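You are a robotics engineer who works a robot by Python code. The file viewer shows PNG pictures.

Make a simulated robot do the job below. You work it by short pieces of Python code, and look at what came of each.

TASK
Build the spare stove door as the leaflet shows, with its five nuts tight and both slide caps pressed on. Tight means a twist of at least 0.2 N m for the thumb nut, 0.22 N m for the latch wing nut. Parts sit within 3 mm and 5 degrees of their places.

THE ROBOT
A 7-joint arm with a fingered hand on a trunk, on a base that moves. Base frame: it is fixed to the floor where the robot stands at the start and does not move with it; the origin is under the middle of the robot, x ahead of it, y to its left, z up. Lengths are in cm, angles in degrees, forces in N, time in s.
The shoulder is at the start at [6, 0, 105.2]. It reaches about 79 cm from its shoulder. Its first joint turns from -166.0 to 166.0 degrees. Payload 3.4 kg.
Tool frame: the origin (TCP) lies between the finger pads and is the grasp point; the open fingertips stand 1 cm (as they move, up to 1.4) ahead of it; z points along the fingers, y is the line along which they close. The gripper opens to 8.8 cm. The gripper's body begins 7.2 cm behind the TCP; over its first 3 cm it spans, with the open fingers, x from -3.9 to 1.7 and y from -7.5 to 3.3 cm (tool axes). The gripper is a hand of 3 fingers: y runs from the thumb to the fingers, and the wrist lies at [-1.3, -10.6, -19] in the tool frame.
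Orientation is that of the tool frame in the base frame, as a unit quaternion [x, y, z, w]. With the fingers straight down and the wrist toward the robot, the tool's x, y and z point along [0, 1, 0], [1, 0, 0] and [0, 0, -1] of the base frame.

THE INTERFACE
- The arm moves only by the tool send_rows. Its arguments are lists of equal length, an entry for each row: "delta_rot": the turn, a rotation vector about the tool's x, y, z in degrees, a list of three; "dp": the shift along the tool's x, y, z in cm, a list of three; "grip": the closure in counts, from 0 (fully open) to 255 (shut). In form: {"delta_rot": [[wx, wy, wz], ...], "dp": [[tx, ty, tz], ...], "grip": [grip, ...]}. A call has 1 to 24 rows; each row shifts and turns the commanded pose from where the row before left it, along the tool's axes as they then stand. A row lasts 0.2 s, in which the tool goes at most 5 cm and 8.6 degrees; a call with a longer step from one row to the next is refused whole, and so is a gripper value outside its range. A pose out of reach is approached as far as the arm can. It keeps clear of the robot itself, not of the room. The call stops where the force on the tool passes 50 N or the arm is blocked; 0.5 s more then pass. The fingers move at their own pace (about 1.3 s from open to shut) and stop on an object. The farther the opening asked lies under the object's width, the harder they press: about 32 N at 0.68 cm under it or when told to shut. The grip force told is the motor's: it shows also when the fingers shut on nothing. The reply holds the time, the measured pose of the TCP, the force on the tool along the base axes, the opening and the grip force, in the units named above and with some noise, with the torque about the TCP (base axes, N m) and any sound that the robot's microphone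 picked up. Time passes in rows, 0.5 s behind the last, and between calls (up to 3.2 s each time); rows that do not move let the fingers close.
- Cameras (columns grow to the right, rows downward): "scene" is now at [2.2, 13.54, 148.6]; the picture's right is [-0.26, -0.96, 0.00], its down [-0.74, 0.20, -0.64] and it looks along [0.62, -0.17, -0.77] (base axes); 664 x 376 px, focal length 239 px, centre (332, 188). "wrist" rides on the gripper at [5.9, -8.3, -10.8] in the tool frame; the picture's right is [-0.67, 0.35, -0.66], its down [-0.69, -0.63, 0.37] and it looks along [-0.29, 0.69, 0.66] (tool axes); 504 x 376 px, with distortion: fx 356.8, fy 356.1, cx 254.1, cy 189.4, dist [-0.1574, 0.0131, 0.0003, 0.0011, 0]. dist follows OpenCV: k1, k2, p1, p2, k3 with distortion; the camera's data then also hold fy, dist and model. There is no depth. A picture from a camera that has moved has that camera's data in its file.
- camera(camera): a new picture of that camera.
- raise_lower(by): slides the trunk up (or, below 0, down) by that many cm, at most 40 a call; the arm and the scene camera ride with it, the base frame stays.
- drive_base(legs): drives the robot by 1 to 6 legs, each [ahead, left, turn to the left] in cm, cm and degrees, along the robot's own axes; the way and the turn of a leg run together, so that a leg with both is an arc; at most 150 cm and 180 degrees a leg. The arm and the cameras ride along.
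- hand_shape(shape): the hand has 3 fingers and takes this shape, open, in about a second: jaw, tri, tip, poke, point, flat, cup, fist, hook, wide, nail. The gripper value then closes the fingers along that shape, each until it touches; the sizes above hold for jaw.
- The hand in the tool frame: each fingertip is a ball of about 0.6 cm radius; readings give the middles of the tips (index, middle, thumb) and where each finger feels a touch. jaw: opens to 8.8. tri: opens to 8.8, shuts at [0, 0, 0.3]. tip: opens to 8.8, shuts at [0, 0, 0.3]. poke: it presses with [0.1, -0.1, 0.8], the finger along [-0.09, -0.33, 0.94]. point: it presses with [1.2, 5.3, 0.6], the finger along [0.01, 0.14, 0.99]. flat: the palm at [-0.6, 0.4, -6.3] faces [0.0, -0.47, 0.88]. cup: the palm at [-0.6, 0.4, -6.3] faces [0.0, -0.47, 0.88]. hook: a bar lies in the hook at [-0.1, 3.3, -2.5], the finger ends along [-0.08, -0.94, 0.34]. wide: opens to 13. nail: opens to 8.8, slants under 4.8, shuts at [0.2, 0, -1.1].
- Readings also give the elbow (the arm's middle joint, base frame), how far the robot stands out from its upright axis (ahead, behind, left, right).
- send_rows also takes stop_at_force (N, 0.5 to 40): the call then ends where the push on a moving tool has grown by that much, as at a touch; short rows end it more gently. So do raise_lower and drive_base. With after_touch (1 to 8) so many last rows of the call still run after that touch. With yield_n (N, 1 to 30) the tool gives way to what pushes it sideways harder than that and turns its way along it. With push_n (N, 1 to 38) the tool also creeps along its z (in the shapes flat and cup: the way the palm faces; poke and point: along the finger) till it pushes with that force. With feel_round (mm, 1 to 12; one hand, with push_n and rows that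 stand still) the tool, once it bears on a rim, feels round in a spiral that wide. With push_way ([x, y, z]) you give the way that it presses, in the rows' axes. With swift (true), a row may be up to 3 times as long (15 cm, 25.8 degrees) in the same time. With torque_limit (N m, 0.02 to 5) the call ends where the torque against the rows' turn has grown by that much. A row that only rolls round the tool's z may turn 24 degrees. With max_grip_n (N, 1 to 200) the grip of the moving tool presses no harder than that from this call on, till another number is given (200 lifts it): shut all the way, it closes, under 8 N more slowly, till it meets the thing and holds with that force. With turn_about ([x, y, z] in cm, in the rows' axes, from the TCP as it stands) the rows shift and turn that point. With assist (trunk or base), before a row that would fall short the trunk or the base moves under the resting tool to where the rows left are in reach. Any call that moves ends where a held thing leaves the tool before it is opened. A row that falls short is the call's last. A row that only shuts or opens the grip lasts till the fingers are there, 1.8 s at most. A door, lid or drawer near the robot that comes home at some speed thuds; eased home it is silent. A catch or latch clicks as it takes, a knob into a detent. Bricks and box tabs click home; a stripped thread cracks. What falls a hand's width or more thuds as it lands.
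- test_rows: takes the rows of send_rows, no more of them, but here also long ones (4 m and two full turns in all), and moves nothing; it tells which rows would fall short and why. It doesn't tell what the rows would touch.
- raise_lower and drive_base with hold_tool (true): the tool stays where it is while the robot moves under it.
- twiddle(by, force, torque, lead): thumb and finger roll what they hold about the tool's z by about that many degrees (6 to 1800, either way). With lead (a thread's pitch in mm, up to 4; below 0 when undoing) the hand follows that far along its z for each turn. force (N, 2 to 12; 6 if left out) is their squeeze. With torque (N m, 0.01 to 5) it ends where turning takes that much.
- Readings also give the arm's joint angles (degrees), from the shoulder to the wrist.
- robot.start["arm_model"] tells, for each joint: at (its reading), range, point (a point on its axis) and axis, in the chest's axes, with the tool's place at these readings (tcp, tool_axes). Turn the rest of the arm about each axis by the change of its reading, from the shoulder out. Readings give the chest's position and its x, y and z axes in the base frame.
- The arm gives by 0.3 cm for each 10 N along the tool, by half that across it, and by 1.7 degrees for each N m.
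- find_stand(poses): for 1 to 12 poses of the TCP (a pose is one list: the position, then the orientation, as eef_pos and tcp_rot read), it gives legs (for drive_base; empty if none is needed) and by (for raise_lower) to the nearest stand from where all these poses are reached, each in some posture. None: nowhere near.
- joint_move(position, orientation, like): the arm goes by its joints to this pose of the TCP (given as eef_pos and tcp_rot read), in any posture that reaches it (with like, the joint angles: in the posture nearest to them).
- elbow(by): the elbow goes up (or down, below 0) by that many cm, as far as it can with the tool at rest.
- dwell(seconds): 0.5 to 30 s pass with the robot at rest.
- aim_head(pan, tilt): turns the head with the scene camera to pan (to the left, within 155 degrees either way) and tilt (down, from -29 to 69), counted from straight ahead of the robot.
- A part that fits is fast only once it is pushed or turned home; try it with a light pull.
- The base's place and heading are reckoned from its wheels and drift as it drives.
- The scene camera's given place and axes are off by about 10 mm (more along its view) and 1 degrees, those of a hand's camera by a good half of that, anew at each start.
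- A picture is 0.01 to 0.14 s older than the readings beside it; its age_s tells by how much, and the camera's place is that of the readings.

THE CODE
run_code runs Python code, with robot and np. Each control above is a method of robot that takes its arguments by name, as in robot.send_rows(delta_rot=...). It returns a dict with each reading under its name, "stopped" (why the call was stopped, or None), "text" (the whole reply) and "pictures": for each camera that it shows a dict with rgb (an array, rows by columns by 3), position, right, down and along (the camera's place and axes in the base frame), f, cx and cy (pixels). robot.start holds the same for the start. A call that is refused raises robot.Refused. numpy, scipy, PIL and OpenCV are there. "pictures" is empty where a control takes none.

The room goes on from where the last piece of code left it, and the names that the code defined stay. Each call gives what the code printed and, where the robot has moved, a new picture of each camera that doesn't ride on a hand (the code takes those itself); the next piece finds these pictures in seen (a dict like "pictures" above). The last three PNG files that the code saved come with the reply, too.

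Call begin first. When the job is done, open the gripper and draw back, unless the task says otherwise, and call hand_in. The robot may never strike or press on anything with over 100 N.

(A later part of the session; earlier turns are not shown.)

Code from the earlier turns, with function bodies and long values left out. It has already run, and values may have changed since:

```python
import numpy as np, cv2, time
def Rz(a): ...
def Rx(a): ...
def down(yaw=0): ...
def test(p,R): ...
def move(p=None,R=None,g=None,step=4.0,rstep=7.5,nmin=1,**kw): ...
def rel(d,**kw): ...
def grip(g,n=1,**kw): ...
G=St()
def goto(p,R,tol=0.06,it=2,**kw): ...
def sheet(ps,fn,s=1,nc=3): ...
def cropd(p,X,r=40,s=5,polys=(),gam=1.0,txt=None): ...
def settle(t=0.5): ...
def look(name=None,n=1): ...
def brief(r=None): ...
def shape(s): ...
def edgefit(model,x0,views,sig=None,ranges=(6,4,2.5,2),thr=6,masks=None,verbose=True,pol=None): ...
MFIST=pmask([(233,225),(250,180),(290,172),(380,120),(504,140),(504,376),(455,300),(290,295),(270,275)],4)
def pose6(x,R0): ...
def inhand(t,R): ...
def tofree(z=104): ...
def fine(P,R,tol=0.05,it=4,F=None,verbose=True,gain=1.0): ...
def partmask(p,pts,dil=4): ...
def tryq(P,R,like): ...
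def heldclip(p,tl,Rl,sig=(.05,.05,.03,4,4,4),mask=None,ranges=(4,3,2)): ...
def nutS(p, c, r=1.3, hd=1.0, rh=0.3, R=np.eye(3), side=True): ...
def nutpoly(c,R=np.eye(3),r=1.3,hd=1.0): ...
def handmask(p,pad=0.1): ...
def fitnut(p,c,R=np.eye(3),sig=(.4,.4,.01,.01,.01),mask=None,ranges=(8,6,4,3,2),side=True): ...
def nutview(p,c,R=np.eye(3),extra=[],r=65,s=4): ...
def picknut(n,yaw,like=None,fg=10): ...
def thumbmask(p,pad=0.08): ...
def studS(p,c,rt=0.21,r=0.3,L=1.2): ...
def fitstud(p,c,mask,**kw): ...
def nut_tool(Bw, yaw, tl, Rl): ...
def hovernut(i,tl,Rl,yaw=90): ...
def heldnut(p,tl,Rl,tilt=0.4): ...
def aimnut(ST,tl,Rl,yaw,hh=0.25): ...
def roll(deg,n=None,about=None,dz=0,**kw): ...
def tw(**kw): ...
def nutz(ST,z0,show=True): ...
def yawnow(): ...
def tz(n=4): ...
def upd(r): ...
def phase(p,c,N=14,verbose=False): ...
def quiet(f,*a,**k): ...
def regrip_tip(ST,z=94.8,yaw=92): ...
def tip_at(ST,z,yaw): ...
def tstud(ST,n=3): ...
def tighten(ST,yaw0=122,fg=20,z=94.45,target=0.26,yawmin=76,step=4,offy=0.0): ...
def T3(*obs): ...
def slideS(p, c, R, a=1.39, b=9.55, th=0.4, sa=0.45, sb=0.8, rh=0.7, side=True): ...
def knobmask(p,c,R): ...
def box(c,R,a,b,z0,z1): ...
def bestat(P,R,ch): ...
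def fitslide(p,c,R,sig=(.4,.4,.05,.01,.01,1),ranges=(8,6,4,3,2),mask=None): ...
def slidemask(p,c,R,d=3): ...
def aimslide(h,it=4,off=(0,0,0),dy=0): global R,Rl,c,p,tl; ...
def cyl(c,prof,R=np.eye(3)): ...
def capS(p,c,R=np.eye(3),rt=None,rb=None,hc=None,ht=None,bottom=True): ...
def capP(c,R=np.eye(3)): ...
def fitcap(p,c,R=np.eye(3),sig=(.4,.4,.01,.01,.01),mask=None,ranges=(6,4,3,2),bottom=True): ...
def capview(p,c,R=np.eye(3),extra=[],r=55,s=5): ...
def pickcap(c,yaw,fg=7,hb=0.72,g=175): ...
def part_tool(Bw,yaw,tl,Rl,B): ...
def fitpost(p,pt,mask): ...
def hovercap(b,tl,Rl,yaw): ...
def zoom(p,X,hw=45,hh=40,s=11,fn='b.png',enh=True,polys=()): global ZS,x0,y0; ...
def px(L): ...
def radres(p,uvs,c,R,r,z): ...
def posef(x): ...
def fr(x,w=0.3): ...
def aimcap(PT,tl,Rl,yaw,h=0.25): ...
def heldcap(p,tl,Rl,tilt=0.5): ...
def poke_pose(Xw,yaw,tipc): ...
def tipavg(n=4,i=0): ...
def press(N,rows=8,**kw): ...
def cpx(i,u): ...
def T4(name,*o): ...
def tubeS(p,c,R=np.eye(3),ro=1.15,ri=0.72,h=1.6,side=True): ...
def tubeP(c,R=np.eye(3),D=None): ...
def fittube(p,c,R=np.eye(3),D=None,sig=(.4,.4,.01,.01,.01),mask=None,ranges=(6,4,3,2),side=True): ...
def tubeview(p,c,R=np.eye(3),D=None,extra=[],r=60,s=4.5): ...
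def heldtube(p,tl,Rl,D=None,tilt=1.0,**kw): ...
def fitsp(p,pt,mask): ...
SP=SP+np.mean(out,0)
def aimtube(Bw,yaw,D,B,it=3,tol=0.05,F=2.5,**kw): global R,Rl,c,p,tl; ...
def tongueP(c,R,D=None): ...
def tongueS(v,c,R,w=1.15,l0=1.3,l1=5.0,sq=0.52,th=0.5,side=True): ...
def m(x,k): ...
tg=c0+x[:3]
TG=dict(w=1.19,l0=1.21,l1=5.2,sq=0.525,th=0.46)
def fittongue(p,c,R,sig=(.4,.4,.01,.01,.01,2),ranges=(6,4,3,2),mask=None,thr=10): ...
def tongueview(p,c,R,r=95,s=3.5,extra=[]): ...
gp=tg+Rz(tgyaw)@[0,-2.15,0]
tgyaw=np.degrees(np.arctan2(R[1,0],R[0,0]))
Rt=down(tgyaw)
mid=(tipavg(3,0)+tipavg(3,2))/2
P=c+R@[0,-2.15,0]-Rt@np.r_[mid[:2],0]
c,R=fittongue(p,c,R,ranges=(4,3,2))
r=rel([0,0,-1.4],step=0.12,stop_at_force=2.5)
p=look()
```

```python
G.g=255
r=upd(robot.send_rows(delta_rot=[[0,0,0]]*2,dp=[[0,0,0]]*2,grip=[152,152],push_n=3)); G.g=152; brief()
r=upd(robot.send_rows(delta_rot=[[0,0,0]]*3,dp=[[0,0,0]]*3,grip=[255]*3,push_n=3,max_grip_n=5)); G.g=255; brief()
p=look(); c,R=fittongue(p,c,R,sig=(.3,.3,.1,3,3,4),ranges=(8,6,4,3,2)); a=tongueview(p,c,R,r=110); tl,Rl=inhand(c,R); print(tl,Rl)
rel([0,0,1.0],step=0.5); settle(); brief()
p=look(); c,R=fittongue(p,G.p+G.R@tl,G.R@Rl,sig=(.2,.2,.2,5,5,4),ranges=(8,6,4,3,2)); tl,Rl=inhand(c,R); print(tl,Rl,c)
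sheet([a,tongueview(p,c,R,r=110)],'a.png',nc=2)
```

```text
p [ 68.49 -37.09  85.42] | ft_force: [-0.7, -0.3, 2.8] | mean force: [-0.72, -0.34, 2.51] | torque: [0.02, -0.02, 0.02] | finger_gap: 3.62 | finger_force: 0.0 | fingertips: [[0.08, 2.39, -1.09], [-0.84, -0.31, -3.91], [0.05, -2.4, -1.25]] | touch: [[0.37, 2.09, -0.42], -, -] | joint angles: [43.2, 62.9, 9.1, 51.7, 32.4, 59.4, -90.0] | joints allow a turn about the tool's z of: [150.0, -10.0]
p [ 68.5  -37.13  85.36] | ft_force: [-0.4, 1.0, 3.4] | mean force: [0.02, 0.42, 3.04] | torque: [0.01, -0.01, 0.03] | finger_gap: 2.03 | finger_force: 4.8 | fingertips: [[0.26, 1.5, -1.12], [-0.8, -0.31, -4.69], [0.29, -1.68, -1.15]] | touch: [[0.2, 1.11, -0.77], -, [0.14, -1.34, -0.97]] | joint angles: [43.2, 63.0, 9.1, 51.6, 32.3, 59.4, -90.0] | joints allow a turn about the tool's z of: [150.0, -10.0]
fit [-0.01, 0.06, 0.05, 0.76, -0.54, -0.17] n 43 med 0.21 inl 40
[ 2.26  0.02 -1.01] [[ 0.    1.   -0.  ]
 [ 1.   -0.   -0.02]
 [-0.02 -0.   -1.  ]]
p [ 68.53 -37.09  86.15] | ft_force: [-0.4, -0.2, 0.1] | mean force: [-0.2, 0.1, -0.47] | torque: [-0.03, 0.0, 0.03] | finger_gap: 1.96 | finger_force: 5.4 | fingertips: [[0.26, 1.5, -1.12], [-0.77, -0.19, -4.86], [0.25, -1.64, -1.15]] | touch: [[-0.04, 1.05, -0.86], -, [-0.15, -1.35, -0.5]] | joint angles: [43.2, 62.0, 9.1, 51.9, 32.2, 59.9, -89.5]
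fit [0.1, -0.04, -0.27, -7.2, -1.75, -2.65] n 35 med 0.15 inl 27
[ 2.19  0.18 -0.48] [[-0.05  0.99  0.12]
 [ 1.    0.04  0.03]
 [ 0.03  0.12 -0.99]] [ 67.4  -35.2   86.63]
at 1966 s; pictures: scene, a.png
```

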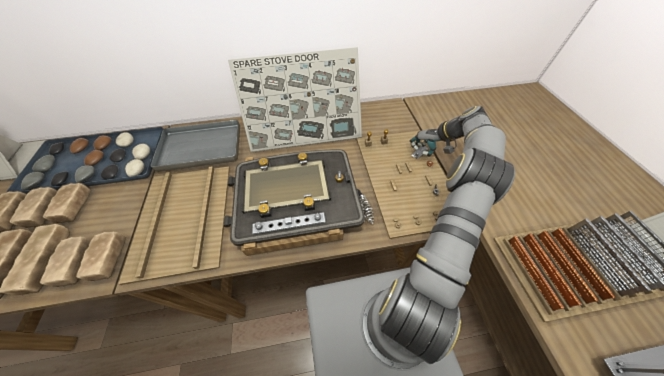

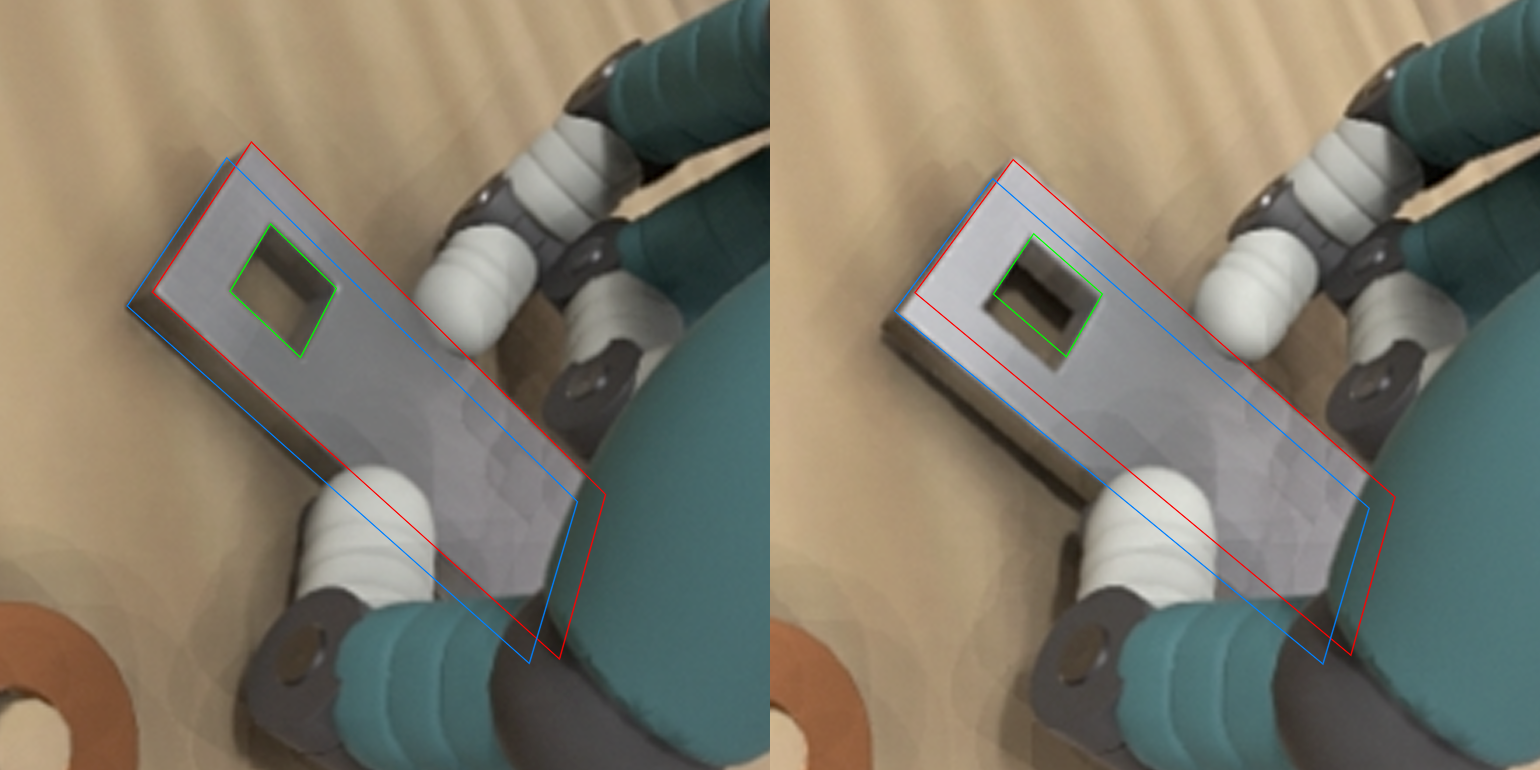

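```python
r=rel([0,0,-0.75],step=0.15,stop_at_force=2); grip(140); rel([0,0,3.5],step=0.7); shape('tri'); grip(160)
p=look(n=2); c,R=fittongue(p,np.array([67.25,-35.3,86.33]),Rz(tgyaw),sig=(.4,.4,.01,.01,.01,5),ranges=(10,8,6,4,3,2)); print(c,np.degrees(np.arctan2(R[1,0],R[0,0])))
sheet([tongueview(p,c,R,r=120,s=4)],'a.png',nc=1); brief()
```

```text
STOPPED: stopped in row 5: the force on the tool changed by as much as was asked; the commanded pose now lies on the row's line, as far along as the tool got
fit [-0.09, -0.11, 0.0, 0.0, -0.0, -0.35] n 51 med 0.18 inl 48
[ 67.17 -35.41  86.33] 35.08597062296282
p [ 68.53 -37.04  89.39] | ft_force: [-0.1, -0.2, -0.1] | mean force: [0.05, 0.04, -0.07] | torque: [0.0, 0.03, 0.0] | finger_gap: 3.26 | finger_force: 0.1 | fingertips: [[0.65, 2.22, 0.37], [-0.71, 2.14, 0.28], [-0.01, -2.25, 0.25]] | joint angles: [42.9, 59.1, 8.8, 51.0, 31.5, 63.0, -86.8]
at 1973 s; pictures: scene, a.png
```

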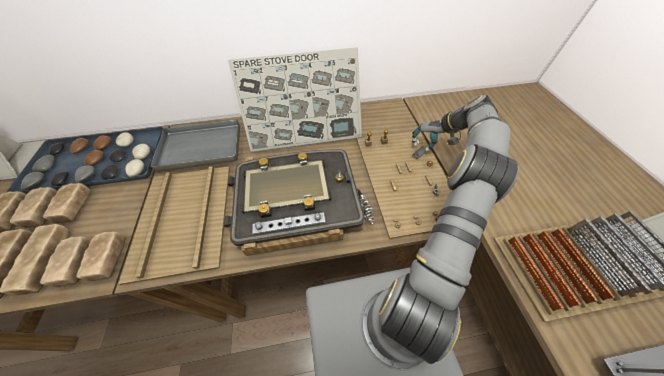

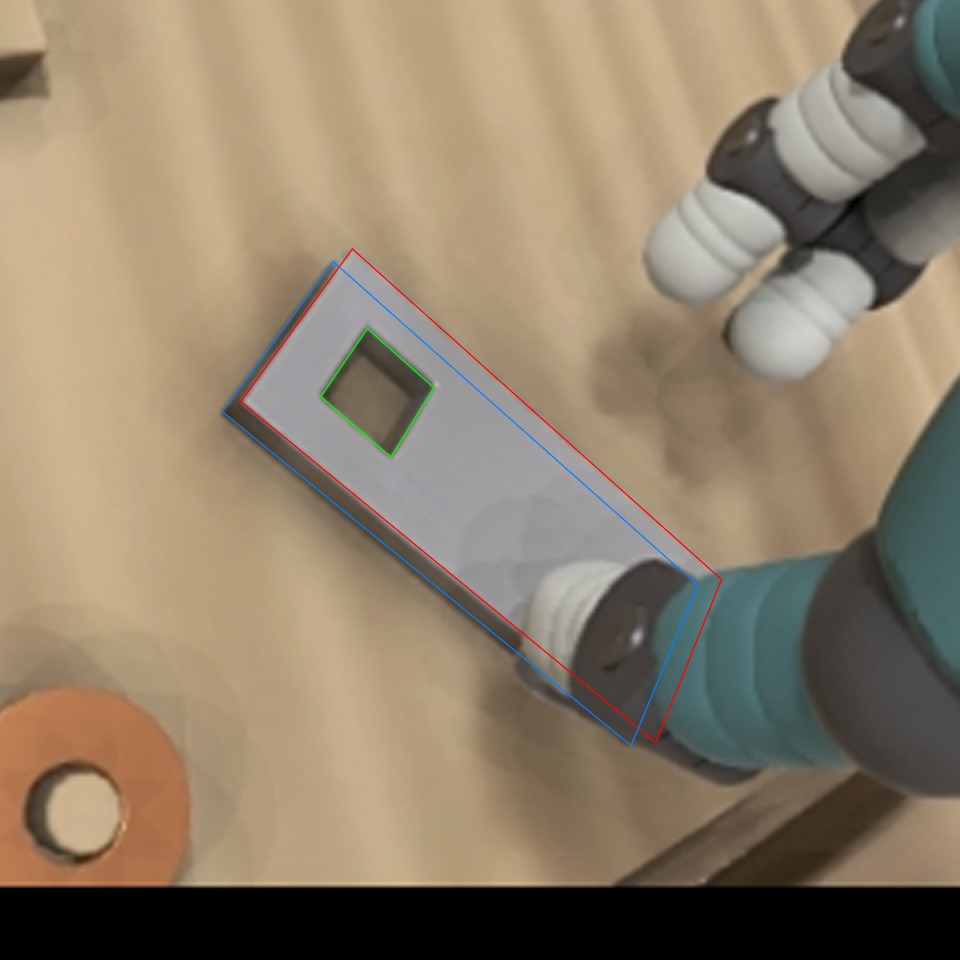

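```python
tgyaw=np.degrees(np.arctan2(R[1,0],R[0,0])); Rt=down(tgyaw)@Rx(-1.8)
P=c+R@[0,-2.15,0]; P[2]=87.25
move(P,Rt,step=0.6,stop_at_force=2.5); settle(); fine(P,Rt,it=3,tol=0.05)
p=look(); c,R=fittongue(p,c,R,ranges=(4,3,2)); print('com in tool',G.R.T@(c+R@[0,-2.15,0]-G.p))
r=rel([0,0,-0.8],step=0.1,stop_at_force=2.5); settle(); brief()
r=upd(robot.send_rows(delta_rot=[[0,0,0]]*3,dp=[[0,0,0]]*3,grip=[160]*3,push_n=4)); brief()
r=upd(robot.send_rows(delta_rot=[[0,0,0]]*3,dp=[[0,0,0]]*3,grip=[255]*3,push_n=4,max_grip_n=6)); G.g=255; brief()
p=look(); c,R=fittongue(p,c,R,sig=(.3,.3,.1,3,3,4),ranges=(8,6,4,3,2)); a=tongueview(p,c,R,r=110); tl,Rl=inhand(c,R); print(tl,Rl)
rel([0,0,1.3],step=0.5); settle(); brief()
p=look(); c,R=fittongue(p,G.p+G.R@tl,G.R@Rl,sig=(.2,.2,.2,5,5,4),ranges=(8,6,4,3,2)); tl,Rl=inhand(c,R); print(tl,Rl,c)
sheet([a,tongueview(p,c,R,r=110)],'a.png',nc=2)
```

```text
fine 2 err [-0.04  0.05  0.03] 0.3
fit [0.08, 0.04, 0.0, 0.0, -0.0, 0.26] n 47 med 0.2 inl 43
com in tool [-0.07  0.07  0.94]
STOPPED: stopped in row 7: the force on the tool changed by as much as was asked; the commanded pose now lies on the row's line, as far along as the tool got
p [ 68.38 -37.21  86.93] | ft_force: [-0.4, 0.2, 1.7] | mean force: [-0.25, 0.26, 1.29] | torque: [-0.04, 0.02, 0.01] | finger_gap: 3.29 | finger_force: 0.0 | fingertips: [[0.65, 2.22, 0.37], [-0.71, 2.14, 0.28], [0.05, -2.29, 0.26]] | touch: [-, -, [0.4, -2.74, 1.0]] | joint angles: [44.7, 60.9, 10.4, 53.3, 33.2, 59.8, -90.3]
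p [ 68.37 -37.22  86.89] | ft_force: [-0.9, 0.4, 4.6] | mean force: [-0.33, 0.07, 2.27] | torque: [-0.08, 0.08, -0.01] | finger_gap: 3.22 | finger_force: 0.1 | fingertips: [[0.65, 2.22, 0.37], [-0.71, 2.14, 0.28], [0.05, -2.29, 0.26]] | touch: [-, -, [0.29, -2.61, 0.91]] | joint angles: [44.7, 60.9, 10.4, 53.4, 33.2, 59.7, -90.4] | joints allow a turn about the tool's z of: [150.0, -10.0]
p [ 68.35 -37.38  86.95] | ft_force: [-1.1, 0.1, 4.0] | mean force: [-1.16, -0.2, 3.28] | torque: [-0.02, 0.03, -0.01] | finger_gap: 1.8 | finger_force: 5.4 | fingertips: [[0.73, 1.32, 0.45], [-0.65, 1.46, 0.31], [0.02, -1.8, 0.27]] | touch: [[0.74, 1.06, 0.5], [-0.65, 0.95, 0.51], [0.13, -1.64, 0.58]] | joint angles: [44.8, 61.0, 10.4, 53.1, 33.2, 59.8, -90.4] | joints allow a turn about the tool's z of: [150.0, -10.0]
fit [-0.04, -0.23, -0.08, -7.37, 5.45, -2.84] n 33 med 0.21 inl 26
[2.08 0.19 0.79] [[-0.05  1.    0.05]
 [ 0.98  0.04  0.18]
 [ 0.18  0.06 -0.98]]
STOPPED: stopped in row 3: the held thing left the tool; the commanded pose is now the measured one
p [ 68.26 -37.37  87.76] | ft_force: [0.3, -1.9, -0.3] | mean force: [0.13, 0.16, 0.27] | torque: [0.01, 0.01, 0.01] | finger_gap: 0.0 | finger_force: 6.1 | fingertips: [[0.65, 0.33, 0.47], [-0.69, 0.31, 0.28], [-0.03, -0.47, 0.19]] | joint angles: [44.9, 60.1, 10.4, 53.2, 33.1, 60.6, -89.8]
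fit [0.14, 0.28, -0.62, 0.73, 5.33, -3.84] n 33 med 0.4 inl 23
[2.2  0.61 1.3 ] [[-0.1   0.99 -0.02]
 [ 0.96  0.1   0.25]
 [ 0.25  0.   -0.97]] [ 67.52 -35.18  86.5 ]
at 1986 s; pictures: scene, a.png
```

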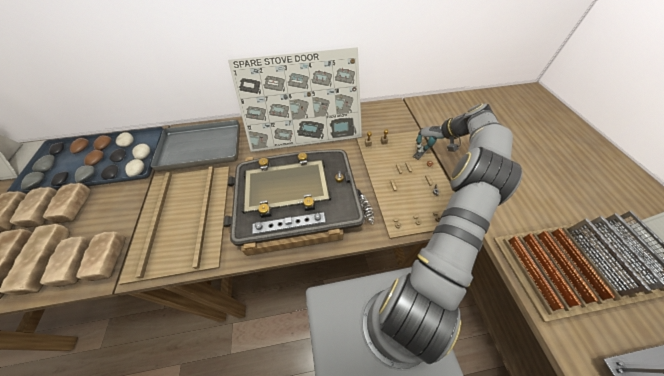

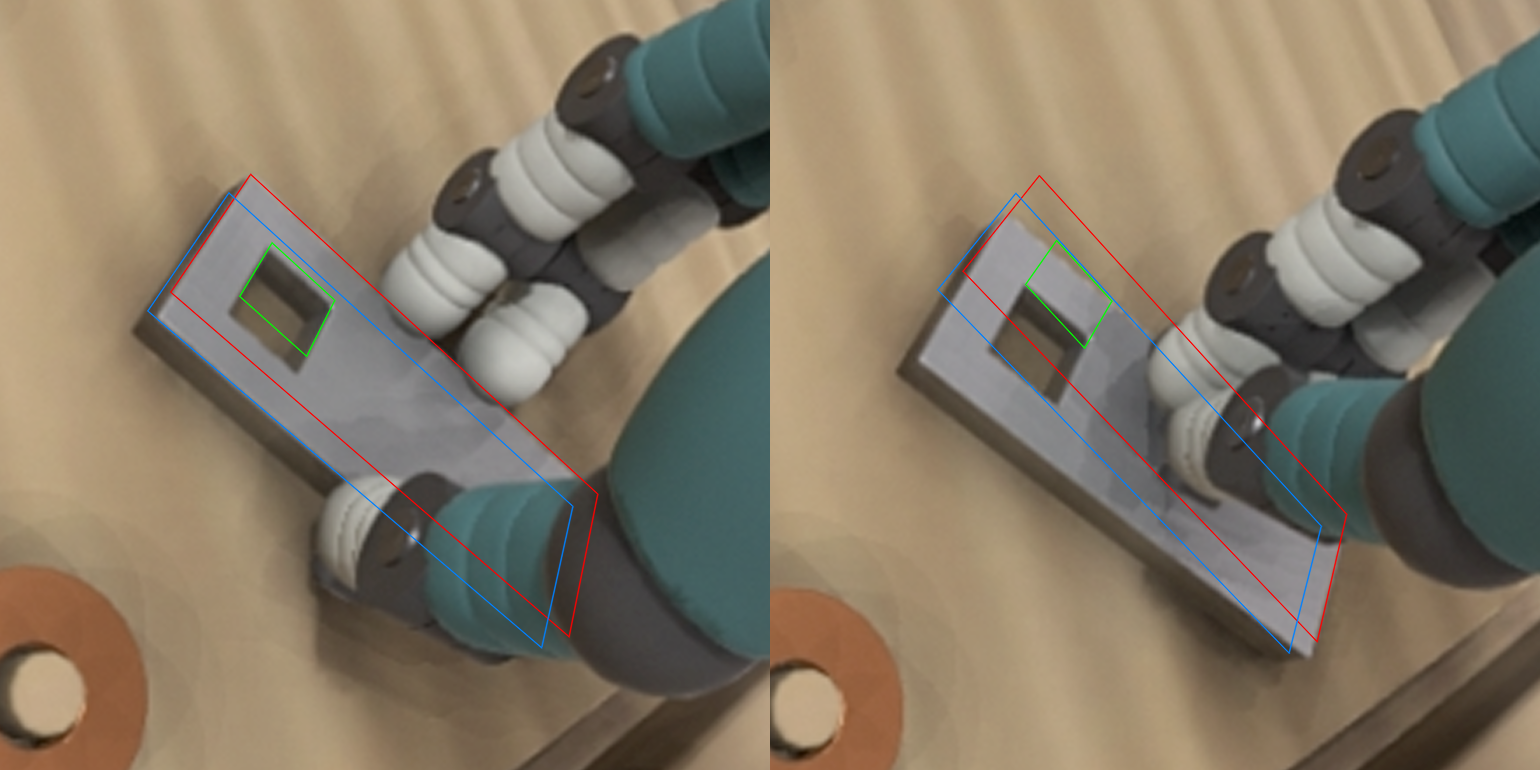

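```python
grip(150); rel([0,0,2.5],step=0.7); shape('nail'); grip(152)
p=look(n=2); c,R=fittongue(p,np.array([67.15,-35.45,86.33]),Rz(35.2),sig=(.4,.4,.01,.01,.01,5),ranges=(8,6,4,3,2)); print(c,np.degrees(np.arctan2(R[1,0],R[0,0]))); a=tongueview(p,c,R,r=110)
tgyaw=np.degrees(np.arctan2(R[1,0],R[0,0])); Rt=down(tgyaw)@Rx(-2.2)
P=c+R@[0,-2.1,0]-Rt@np.array([0.17,-0.03,-0.8]); P[2]=86.2
move(P,Rt,step=0.6,stop_at_force=2.5); settle(); fine(P,Rt,it=3,tol=0.05)
p=look(); c,R=fittongue(p,c,R,ranges=(4,3,2)); print('com in tool',G.R.T@(c+R@[0,-2.15,0]-G.p))
r=rel([0,0,-1.2],step=0.1,stop_at_force=2.5); settle(); brief()
r=upd(robot.send_rows(delta_rot=[[0,0,0]]*3,dp=[[0,0,0]]*3,grip=[152]*3,push_n=4)); brief()
r=upd(robot.send_rows(delta_rot=[[0,0,0]]*3,dp=[[0,0,0]]*3,grip=[255]*3,push_n=3.5,max_grip_n=6)); G.g=255; brief()
p=look(); c,R=fittongue(p,c,R,sig=(.3,.3,.02,.5,.5,3),ranges=(4,3,2)); b=tongueview(p,c,R,r=110); tl,Rl=inhand(c,R); print(tl,Rl)
rel([0,0,1.6],step=0.8); settle(); brief()
p=look(n=2); c=G.p+G.R@tl; R=G.R@Rl
sheet([b,tongueview(p,c,R,r=110)],'a.png',nc=2)
```

```text
fit [-0.12, -0.19, 0.0, 0.0, -0.0, 2.48] n 51 med 0.16 inl 51
[ 66.95 -35.69  86.33] 37.67526992304336
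fine 2 err [-0.08  0.03 -0.07] 0.19
fit [-0.0, 0.06, 0.0, 0.0, -0.0, 0.42] n 49 med 0.29 inl 45
com in tool [ 0.1   0.03 -0.2 ]
STOPPED: stopped in row 11: the force on the tool changed by as much as was asked; the commanded pose now lies on the row's line, as far along as the tool got
p [ 68.31 -37.29  85.42] | ft_force: [1.0, -0.8, 0.7] | mean force: [0.09, -0.58, 0.96] | torque: [0.0, 0.0, 0.01] | finger_gap: 3.69 | finger_force: 0.1 | fingertips: [[0.15, 2.37, -1.1], [-0.79, -0.3, -3.9], [0.05, -2.38, -1.28]] | touch: [-, -, [-0.01, -2.39, -0.49]] | joint angles: [45.1, 64.2, 11.3, 50.5, 32.5, 60.9, -92.8]
p [ 68.35 -37.27  85.45] | ft_force: [-2.0, -0.5, 4.0] | mean force: [-0.69, 0.21, 3.24] | torque: [-0.05, 0.05, -0.04] | finger_gap: 3.56 | finger_force: 0.1 | fingertips: [[0.15, 2.37, -1.1], [-0.79, -0.3, -3.9], [0.05, -2.38, -1.28]] | touch: [-, -, [-0.07, -2.18, -0.59]] | joint angles: [45.0, 64.2, 11.3, 50.4, 32.4, 60.9, -92.7] | joints allow a turn about the tool's z of: [160.0, -10.0]
p [ 68.33 -37.36  85.42] | ft_force: [0.0, -0.7, 4.1] | mean force: [-0.56, -0.96, 3.33] | torque: [-0.05, -0.01, 0.01] | finger_gap: 1.92 | finger_force: 6.3 | fingertips: [[0.24, 1.42, -1.0], [-0.7, -0.4, -4.46], [0.03, -1.9, -1.18]] | touch: [[0.14, 1.08, -0.97], -, [0.07, -1.41, -0.77]] | joint angles: [45.1, 64.3, 11.3, 50.3, 32.4, 60.9, -92.8] | joints allow a turn about the tool's z of: [160.0, -10.0]
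fit [-0.02, 0.07, 0.0, 1.25, -0.2, 0.9] n 45 med 0.2 inl 41
[ 2.27 -0.03 -0.95] [[ 0.03  1.   -0.02]
 [ 1.   -0.03  0.02]
 [ 0.02 -0.02 -1.  ]]
p [ 68.47 -37.28  86.86] | ft_force: [0.2, -0.6, 0.3] | mean force: [0.29, 0.22, -0.44] | torque: [0.04, 0.02, -0.01] | finger_gap: 1.84 | finger_force: 6.4 | fingertips: [[0.24, 1.42, -1.0], [-0.8, -0.21, -5.05], [0.15, -1.69, -1.12]] | touch: [[0.09, 1.13, -0.81], -, [0.0, -1.3, -0.84]] | joint angles: [45.0, 62.8, 11.3, 50.3, 32.2, 62.0, -91.6]
at 2010 s; pictures: scene, a.png
```

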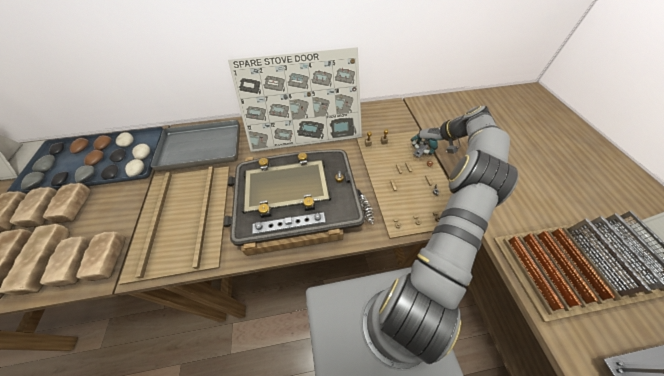

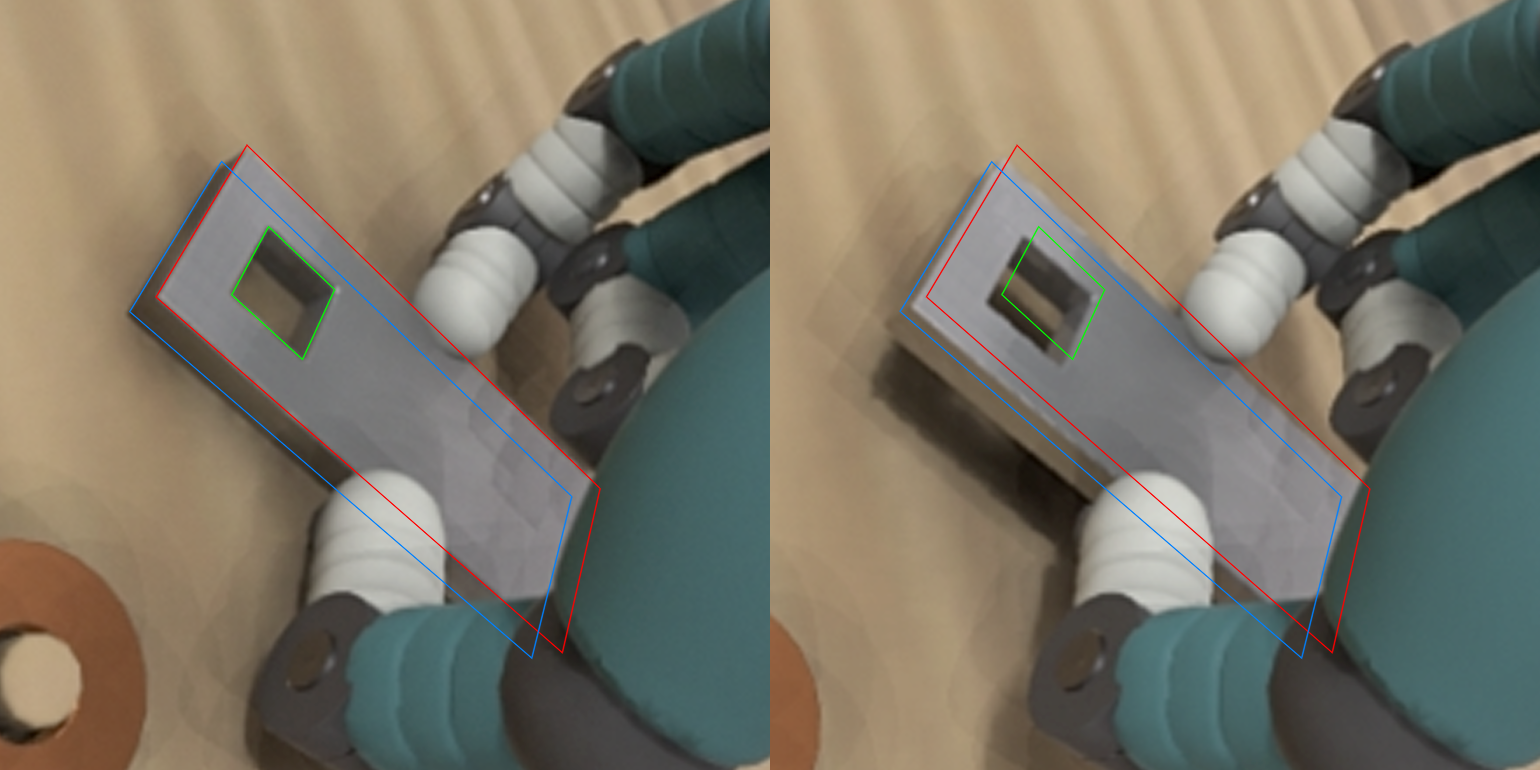

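```python
c,R=fittongue(p,G.p+G.R@tl-[0,0,0.2],G.R@Rl,sig=(.1,.1,.2,4,3,3),ranges=(4,3,2)); tl,Rl=inhand(c,R); print(tl,Rl)
rel([0,0,0.7],step=0.4)
Rt=down(0)@Rx(-2.2); P=np.array([63.5,-29.2,G.p[2]])
move(P,Rt,step=0.6,rstep=2.5); settle(); brief()
p=look(n=2); c,R=fittongue(p,G.p+G.R@tl,G.R@Rl,sig=(.1,.1,.2,4,3,3),ranges=(6,4,3,2)); tl,Rl=inhand(c,R); print(tl,Rl,c+R@[0,-2.15,0])
sheet([tongueview(p,c,R,r=130,extra=box(np.array([62.4,-27.4,86.55]),np.eye(3),2,0.38,0,0)[:1]+box(np.array([62.4,-30.75,86.55]),np.eye(3),2,0.38,0,0)[:1])],'a.png',nc=1)
```

```text
fit [-0.02, -0.02, 0.06, -1.4, -1.01, 0.18] n 42 med 0.13 inl 38
[ 2.28 -0.07 -0.75] [[ 0.03  1.    0.01]
 [ 1.   -0.03  0.02]
 [ 0.02  0.01 -1.  ]]
p [ 63.51 -29.24  87.55] | ft_force: [-0.2, -0.1, -0.7] | mean force: [0.33, 0.09, -0.49] | torque: [-0.02, -0.01, -0.02] | finger_gap: 1.84 | finger_force: 5.5 | fingertips: [[0.24, 1.42, -1.0], [-0.8, -0.21, -5.05], [0.15, -1.69, -1.12]] | touch: [[0.09, 1.12, -0.82], -, [-0.02, -1.28, -0.86]] | joint angles: [44.5, 30.2, 15.9, 107.0, 51.1, 15.5, -78.8]
fit [-0.05, -0.04, 0.02, -0.83, -0.02, -0.07] n 42 med 0.2 inl 38
[ 2.25 -0.12 -0.74] [[ 0.03  1.    0.03]
 [ 1.   -0.03  0.02]
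 [ 0.02  0.03 -1.  ]] [ 63.42 -29.15  88.35]
at 2015 s; pictures: scene, a.png
```

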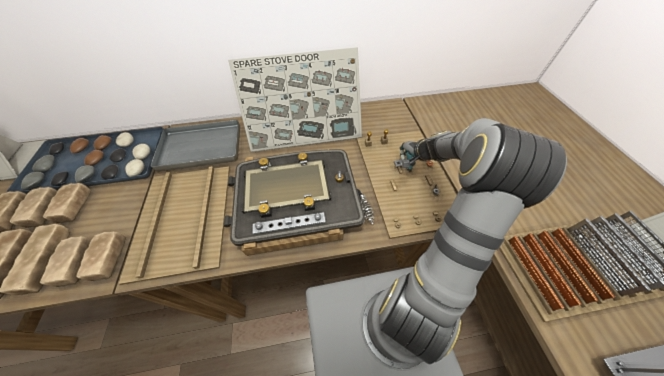

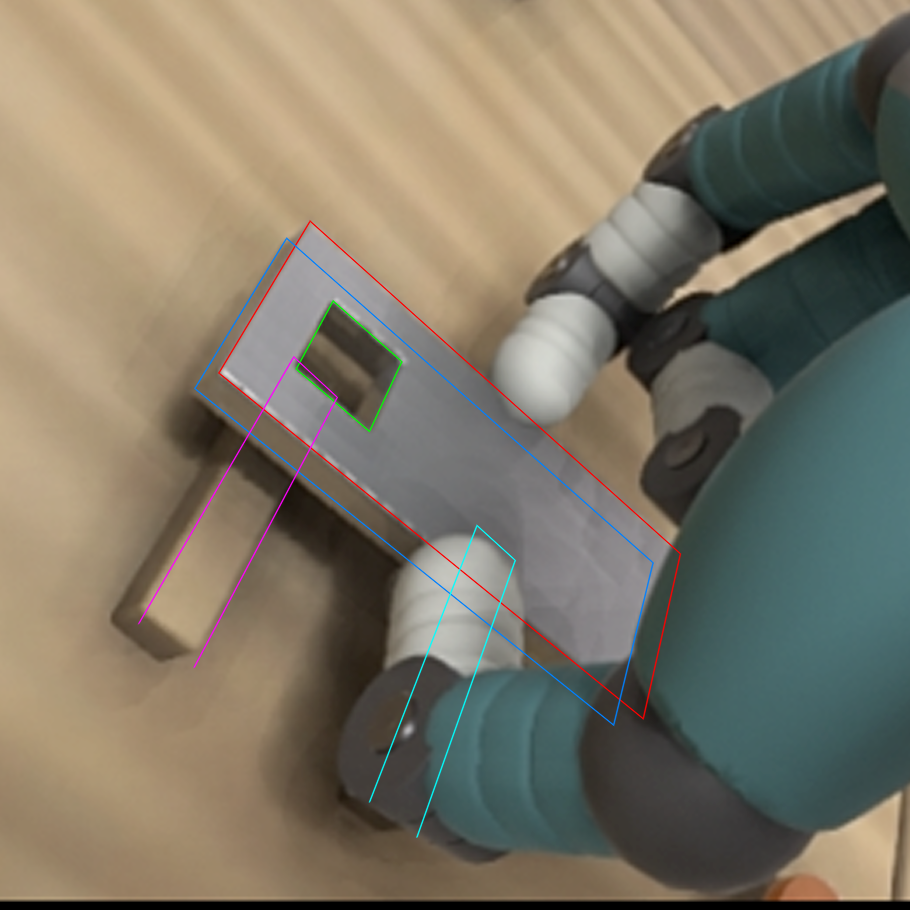

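```python
P0=G.p.copy()
for d in ([0,0,1.2],[0,0,-1.2],[1.5,0,0],[-1.5,0,0],[0,1.5,0],[0,-1.5,0],[0,0,1.2],[0,0,-1.2]): rel(d,step=1.5)
upd(robot.dwell(seconds=8)); brief()
p=look(n=2); c,R=fittongue(p,G.p+G.R@tl,G.R@Rl,sig=(.1,.1,.2,4,3,3),ranges=(6,4,3,2)); print(*inhand(c,R))
sheet([tongueview(p,c,R,r=110)],'a.png',nc=1)
```

```text
p [ 63.37 -29.2   87.55] | ft_force: [0.5, -0.7, -1.6] | mean force: [-0.07, 0.02, -0.57] | torque: [0.01, 0.0, -0.01] | finger_gap: 1.82 | finger_force: 6.1 | fingertips: [[0.24, 1.42, -1.0], [-0.8, -0.21, -5.05], [0.2, -1.68, -1.15]] | touch: [[-0.16, 1.07, -0.52], -, [-0.06, -1.26, -0.66]] | joint angles: [45.1, 30.1, 16.6, 107.3, 50.6, 15.3, -78.6]
fit [0.01, 0.02, 0.03, -10.88, -1.27, -3.19] n 23 med 0.27 inl 17
[ 2.26 -0.   -0.36] [[-0.02  0.98  0.22]
 [ 1.    0.02  0.01]
 [ 0.    0.22 -0.98]]
at 2030 s; pictures: scene, a.png
```

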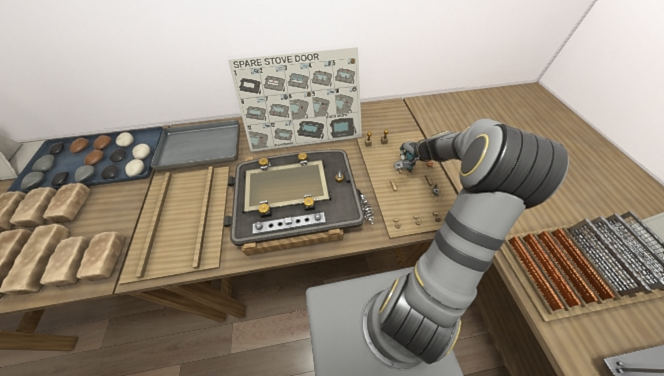

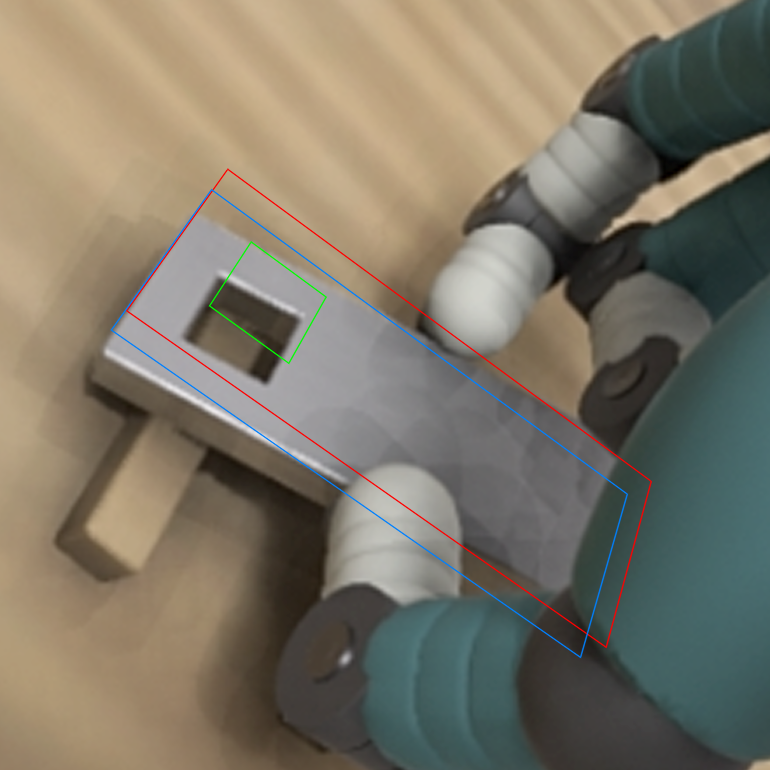

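```python
move([63.6,-29.1,G.p[2]-0.1],G.R,step=0.4)
r=rel([0,0,-1.15],step=0.15,stop_at_force=1.5); settle(); brief()
grip(145); rel([0,0,3.8],step=0.6); shape('tri'); grip(160)
p=look(n=2); c,R=fittongue(p,np.array([63.5,-27.0,86.98]),Rz(0),sig=(.5,.5,.1,.01,.01,5),ranges=(12,9,6,4,3,2)); print(c,np.degrees(np.arctan2(R[1,0],R[0,0])))
sheet([tongueview(p,c,R,r=120,s=4)],'a.png',nc=1)
```

```text
STOPPED: stopped in row 8: the force on the tool changed by as much as was asked; the commanded pose now lies on the row's line, as far along as the tool got
p [ 63.6  -29.07  86.59] | ft_force: [1.5, 0.1, 1.0] | mean force: [0.37, 0.07, 1.13] | torque: [-0.01, 0.0, 0.02] | finger_gap: 1.81 | finger_force: 5.6 | fingertips: [[0.22, 1.34, -0.99], [-0.8, -0.21, -5.05], [0.2, -1.68, -1.15]] | touch: [[-0.1, 1.0, -0.5], -, [-0.06, -1.33, -0.51]] | joint angles: [45.8, 32.0, 17.9, 106.9, 51.3, 13.7, -80.0]
fit [0.02, 0.23, 0.28, -0.0, -0.0, -0.31] n 51 med 0.16 inl 47
[ 63.53 -26.77  87.26] -0.3141768429647364
at 2040 s; pictures: scene, a.png
```

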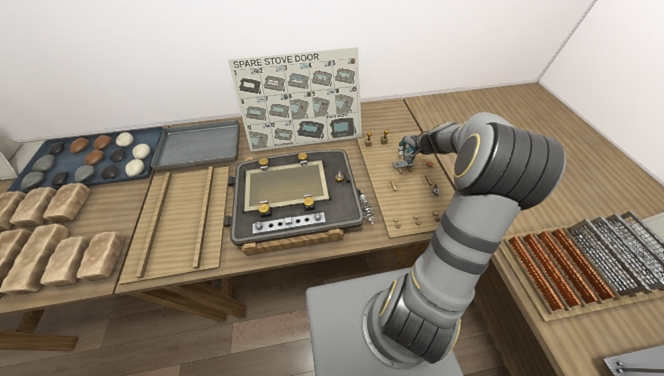

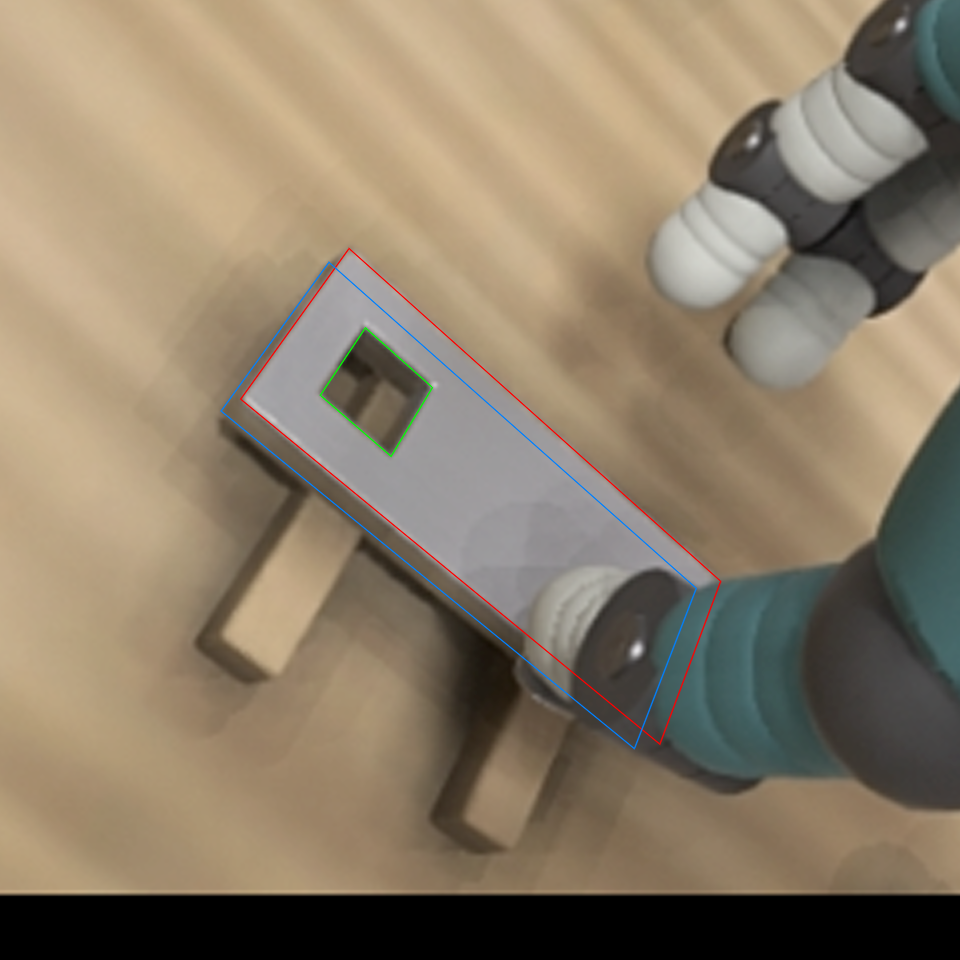

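```python
pa=p
goto(np.array([63.5,-29.0,91.0]),down(-45),it=1); pb=look(n=2); print(G.q)
goto(np.array([63.5,-29.0,91.0]),down(30),it=1); pc=look(n=2); print(G.q)
vs=[pa,pb,pc]; c0=c.copy(); R0=R.copy(); mk=[handmask(v) if False else MFIST|partmask(v,[np.array([v['position']+v['along']*5])],0) for v in vs]
hm=handmask(pc)
x=edgefit(lambda x,k:tongueS(R0.T@(vs[k]['position']-c0),c0+x[:3],pose6(x,R0),**TG),np.zeros(6),vs,masks=[hm]*3,thr=10,ranges=(6,4,3,2),sig=[.3,.3,.3,1,1,2])
c=c0+x[:3]; R=pose6(x,R0); print(c,R)
sheet([tongueview(v,c,R,r=100,s=2.6) for v in vs],'a.png',nc=3)
```

```text
[-25.5  33.7 -52.3 108.4  26.2  17.    8.4]
[ 43.1  33.8  11.2  91.7  39.4  44.7 -90.1]
fit [0.02, -0.02, -0.03, 0.16, -0.7, 0.0] n 157 med 0.29 inl 147
[ 63.55 -26.79  87.23] [[ 1.    0.01 -0.01]
 [-0.01  1.   -0.  ]
 [ 0.01  0.    1.  ]]
at 2048 s; pictures: scene, a.png
```

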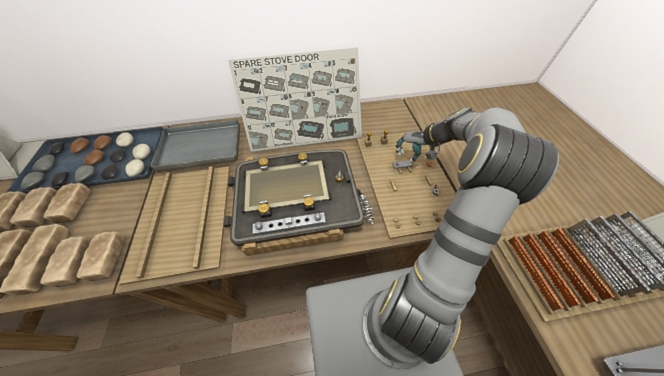

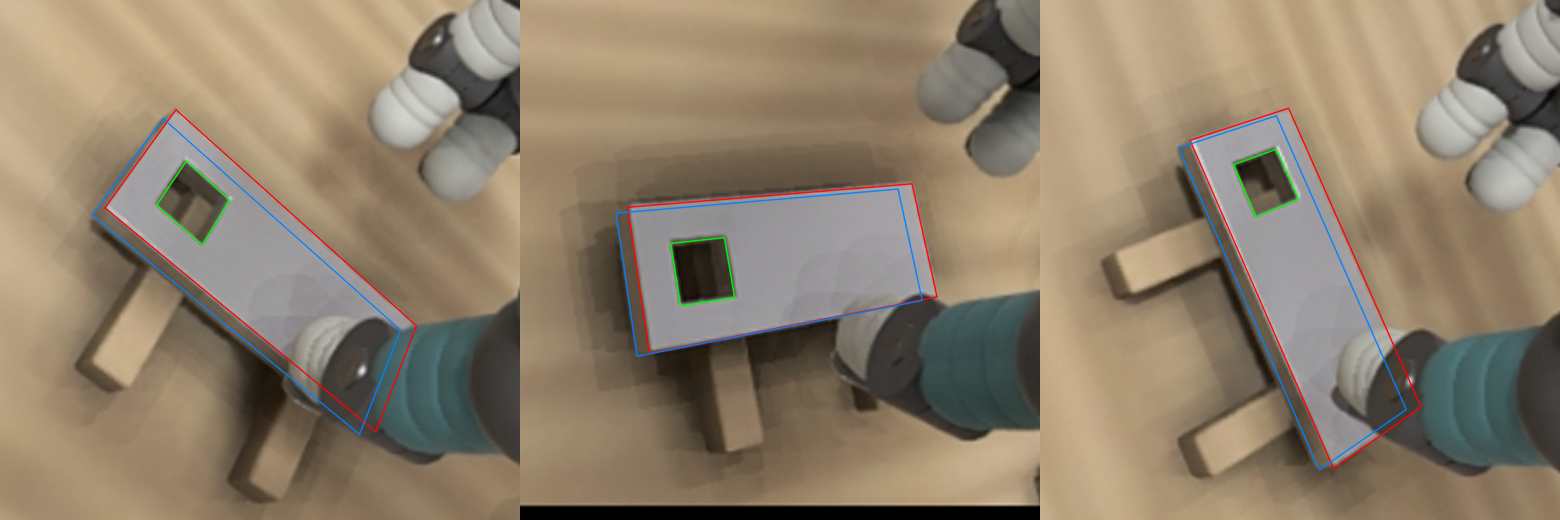

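```python
R=Rz(np.degrees(np.arctan2(R[1,0],R[0,0]))); tgyaw=np.degrees(np.arctan2(R[1,0],R[0,0])); Rt=down(tgyaw)@Rx(-1.8)
P=c+R@[0,-2.15,0]; P[2]=c[2]-0.28+0.28
goto(P+[0,0,2.5],Rt,it=1); move(P+[0,0,0.1],Rt,step=0.4,stop_at_force=2.5); settle(); fine(P,Rt,it=3,tol=0.05); print(G.q)
p=look(); c,R=fittongue(p,c,R,ranges=(4,3,2)); print('com in tool',G.R.T@(c+R@[0,-2.15,0]-G.p))
grip(255,max_grip_n=6); brief()
p=look(); c,R=fittongue(p,c,R,sig=(.3,.3,.02,.5,.5,3),ranges=(4,3,2)); b=tongueview(p,c,R,r=110); tl,Rl=inhand(c,R); print(tl,Rl)
rel([0,0,1.3],step=0.5); upd(robot.dwell(seconds=4)); brief()
p=look(n=2); c,R=fittongue(p,G.p+G.R@tl,G.R@Rl,sig=(.1,.1,.05,3,3,3),ranges=(4,3,2)); tl,Rl=inhand(c,R); print(tl,Rl)
sheet([b,tongueview(p,c,R,r=110)],'a.png',nc=2)
```

```text
fine 2 err [ 0.1   0.13 -0.  ] 0.37
[ 42.1  30.4  14.1 107.1  53.2  15.2 -80. ]
fit [0.12, -0.03, 0.0, 0.0, -0.0, 0.34] n 43 med 0.21 inl 40
com in tool [-0.14  0.    0.05]
p [ 63.65 -28.83  87.28] | ft_force: [-0.6, -1.3, 0.5] | mean force: [0.12, -0.2, 0.41] | torque: [-0.04, 0.02, 0.0] | finger_gap: 2.1 | finger_force: 5.8 | fingertips: [[0.64, 1.58, 0.28], [-0.68, 1.47, 0.46], [0.15, -1.77, 0.23]] | touch: [[0.8, 1.08, 0.27], [-0.7, 1.08, 0.24], [-0.03, -1.27, 0.22]] | joint angles: [42.1, 30.3, 14.1, 107.1, 53.1, 15.2, -80.0] | joints allow a turn about the tool's z of: [170.0, -110.0]
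fit [-0.09, 0.05, 0.0, 0.09, -0.03, -2.39] n 37 med 0.22 inl 34
[ 2.04  0.02 -0.  ] [[-0.04  1.   -0.  ]
 [ 1.    0.04  0.03]
 [ 0.03  0.   -1.  ]]
p [ 63.59 -28.9   88.5 ] | ft_force: [0.3, -0.2, -1.4] | mean force: [0.03, 0.02, -0.9] | torque: [0.0, 0.0, 0.03] | finger_gap: 1.9 | finger_force: 6.1 | fingertips: [[0.75, 1.49, 0.23], [-0.76, 1.48, 0.32], [0.06, -1.8, 0.31]] | touch: [[0.69, 1.07, 0.35], [-0.75, 0.98, 0.27], [-0.02, -1.29, 0.27]] | joint angles: [40.4, 28.3, 11.9, 107.1, 51.2, 17.2, -77.0]
fit [-0.1, -0.03, -0.01, -0.44, 0.22, 0.92] n 35 med 0.16 inl 30
[ 2.02 -0.11  0.02] [[-0.03  1.    0.01]
 [ 1.    0.03  0.04]
 [ 0.04  0.01 -1.  ]]
at 2064 s; pictures: scene, a.png
```

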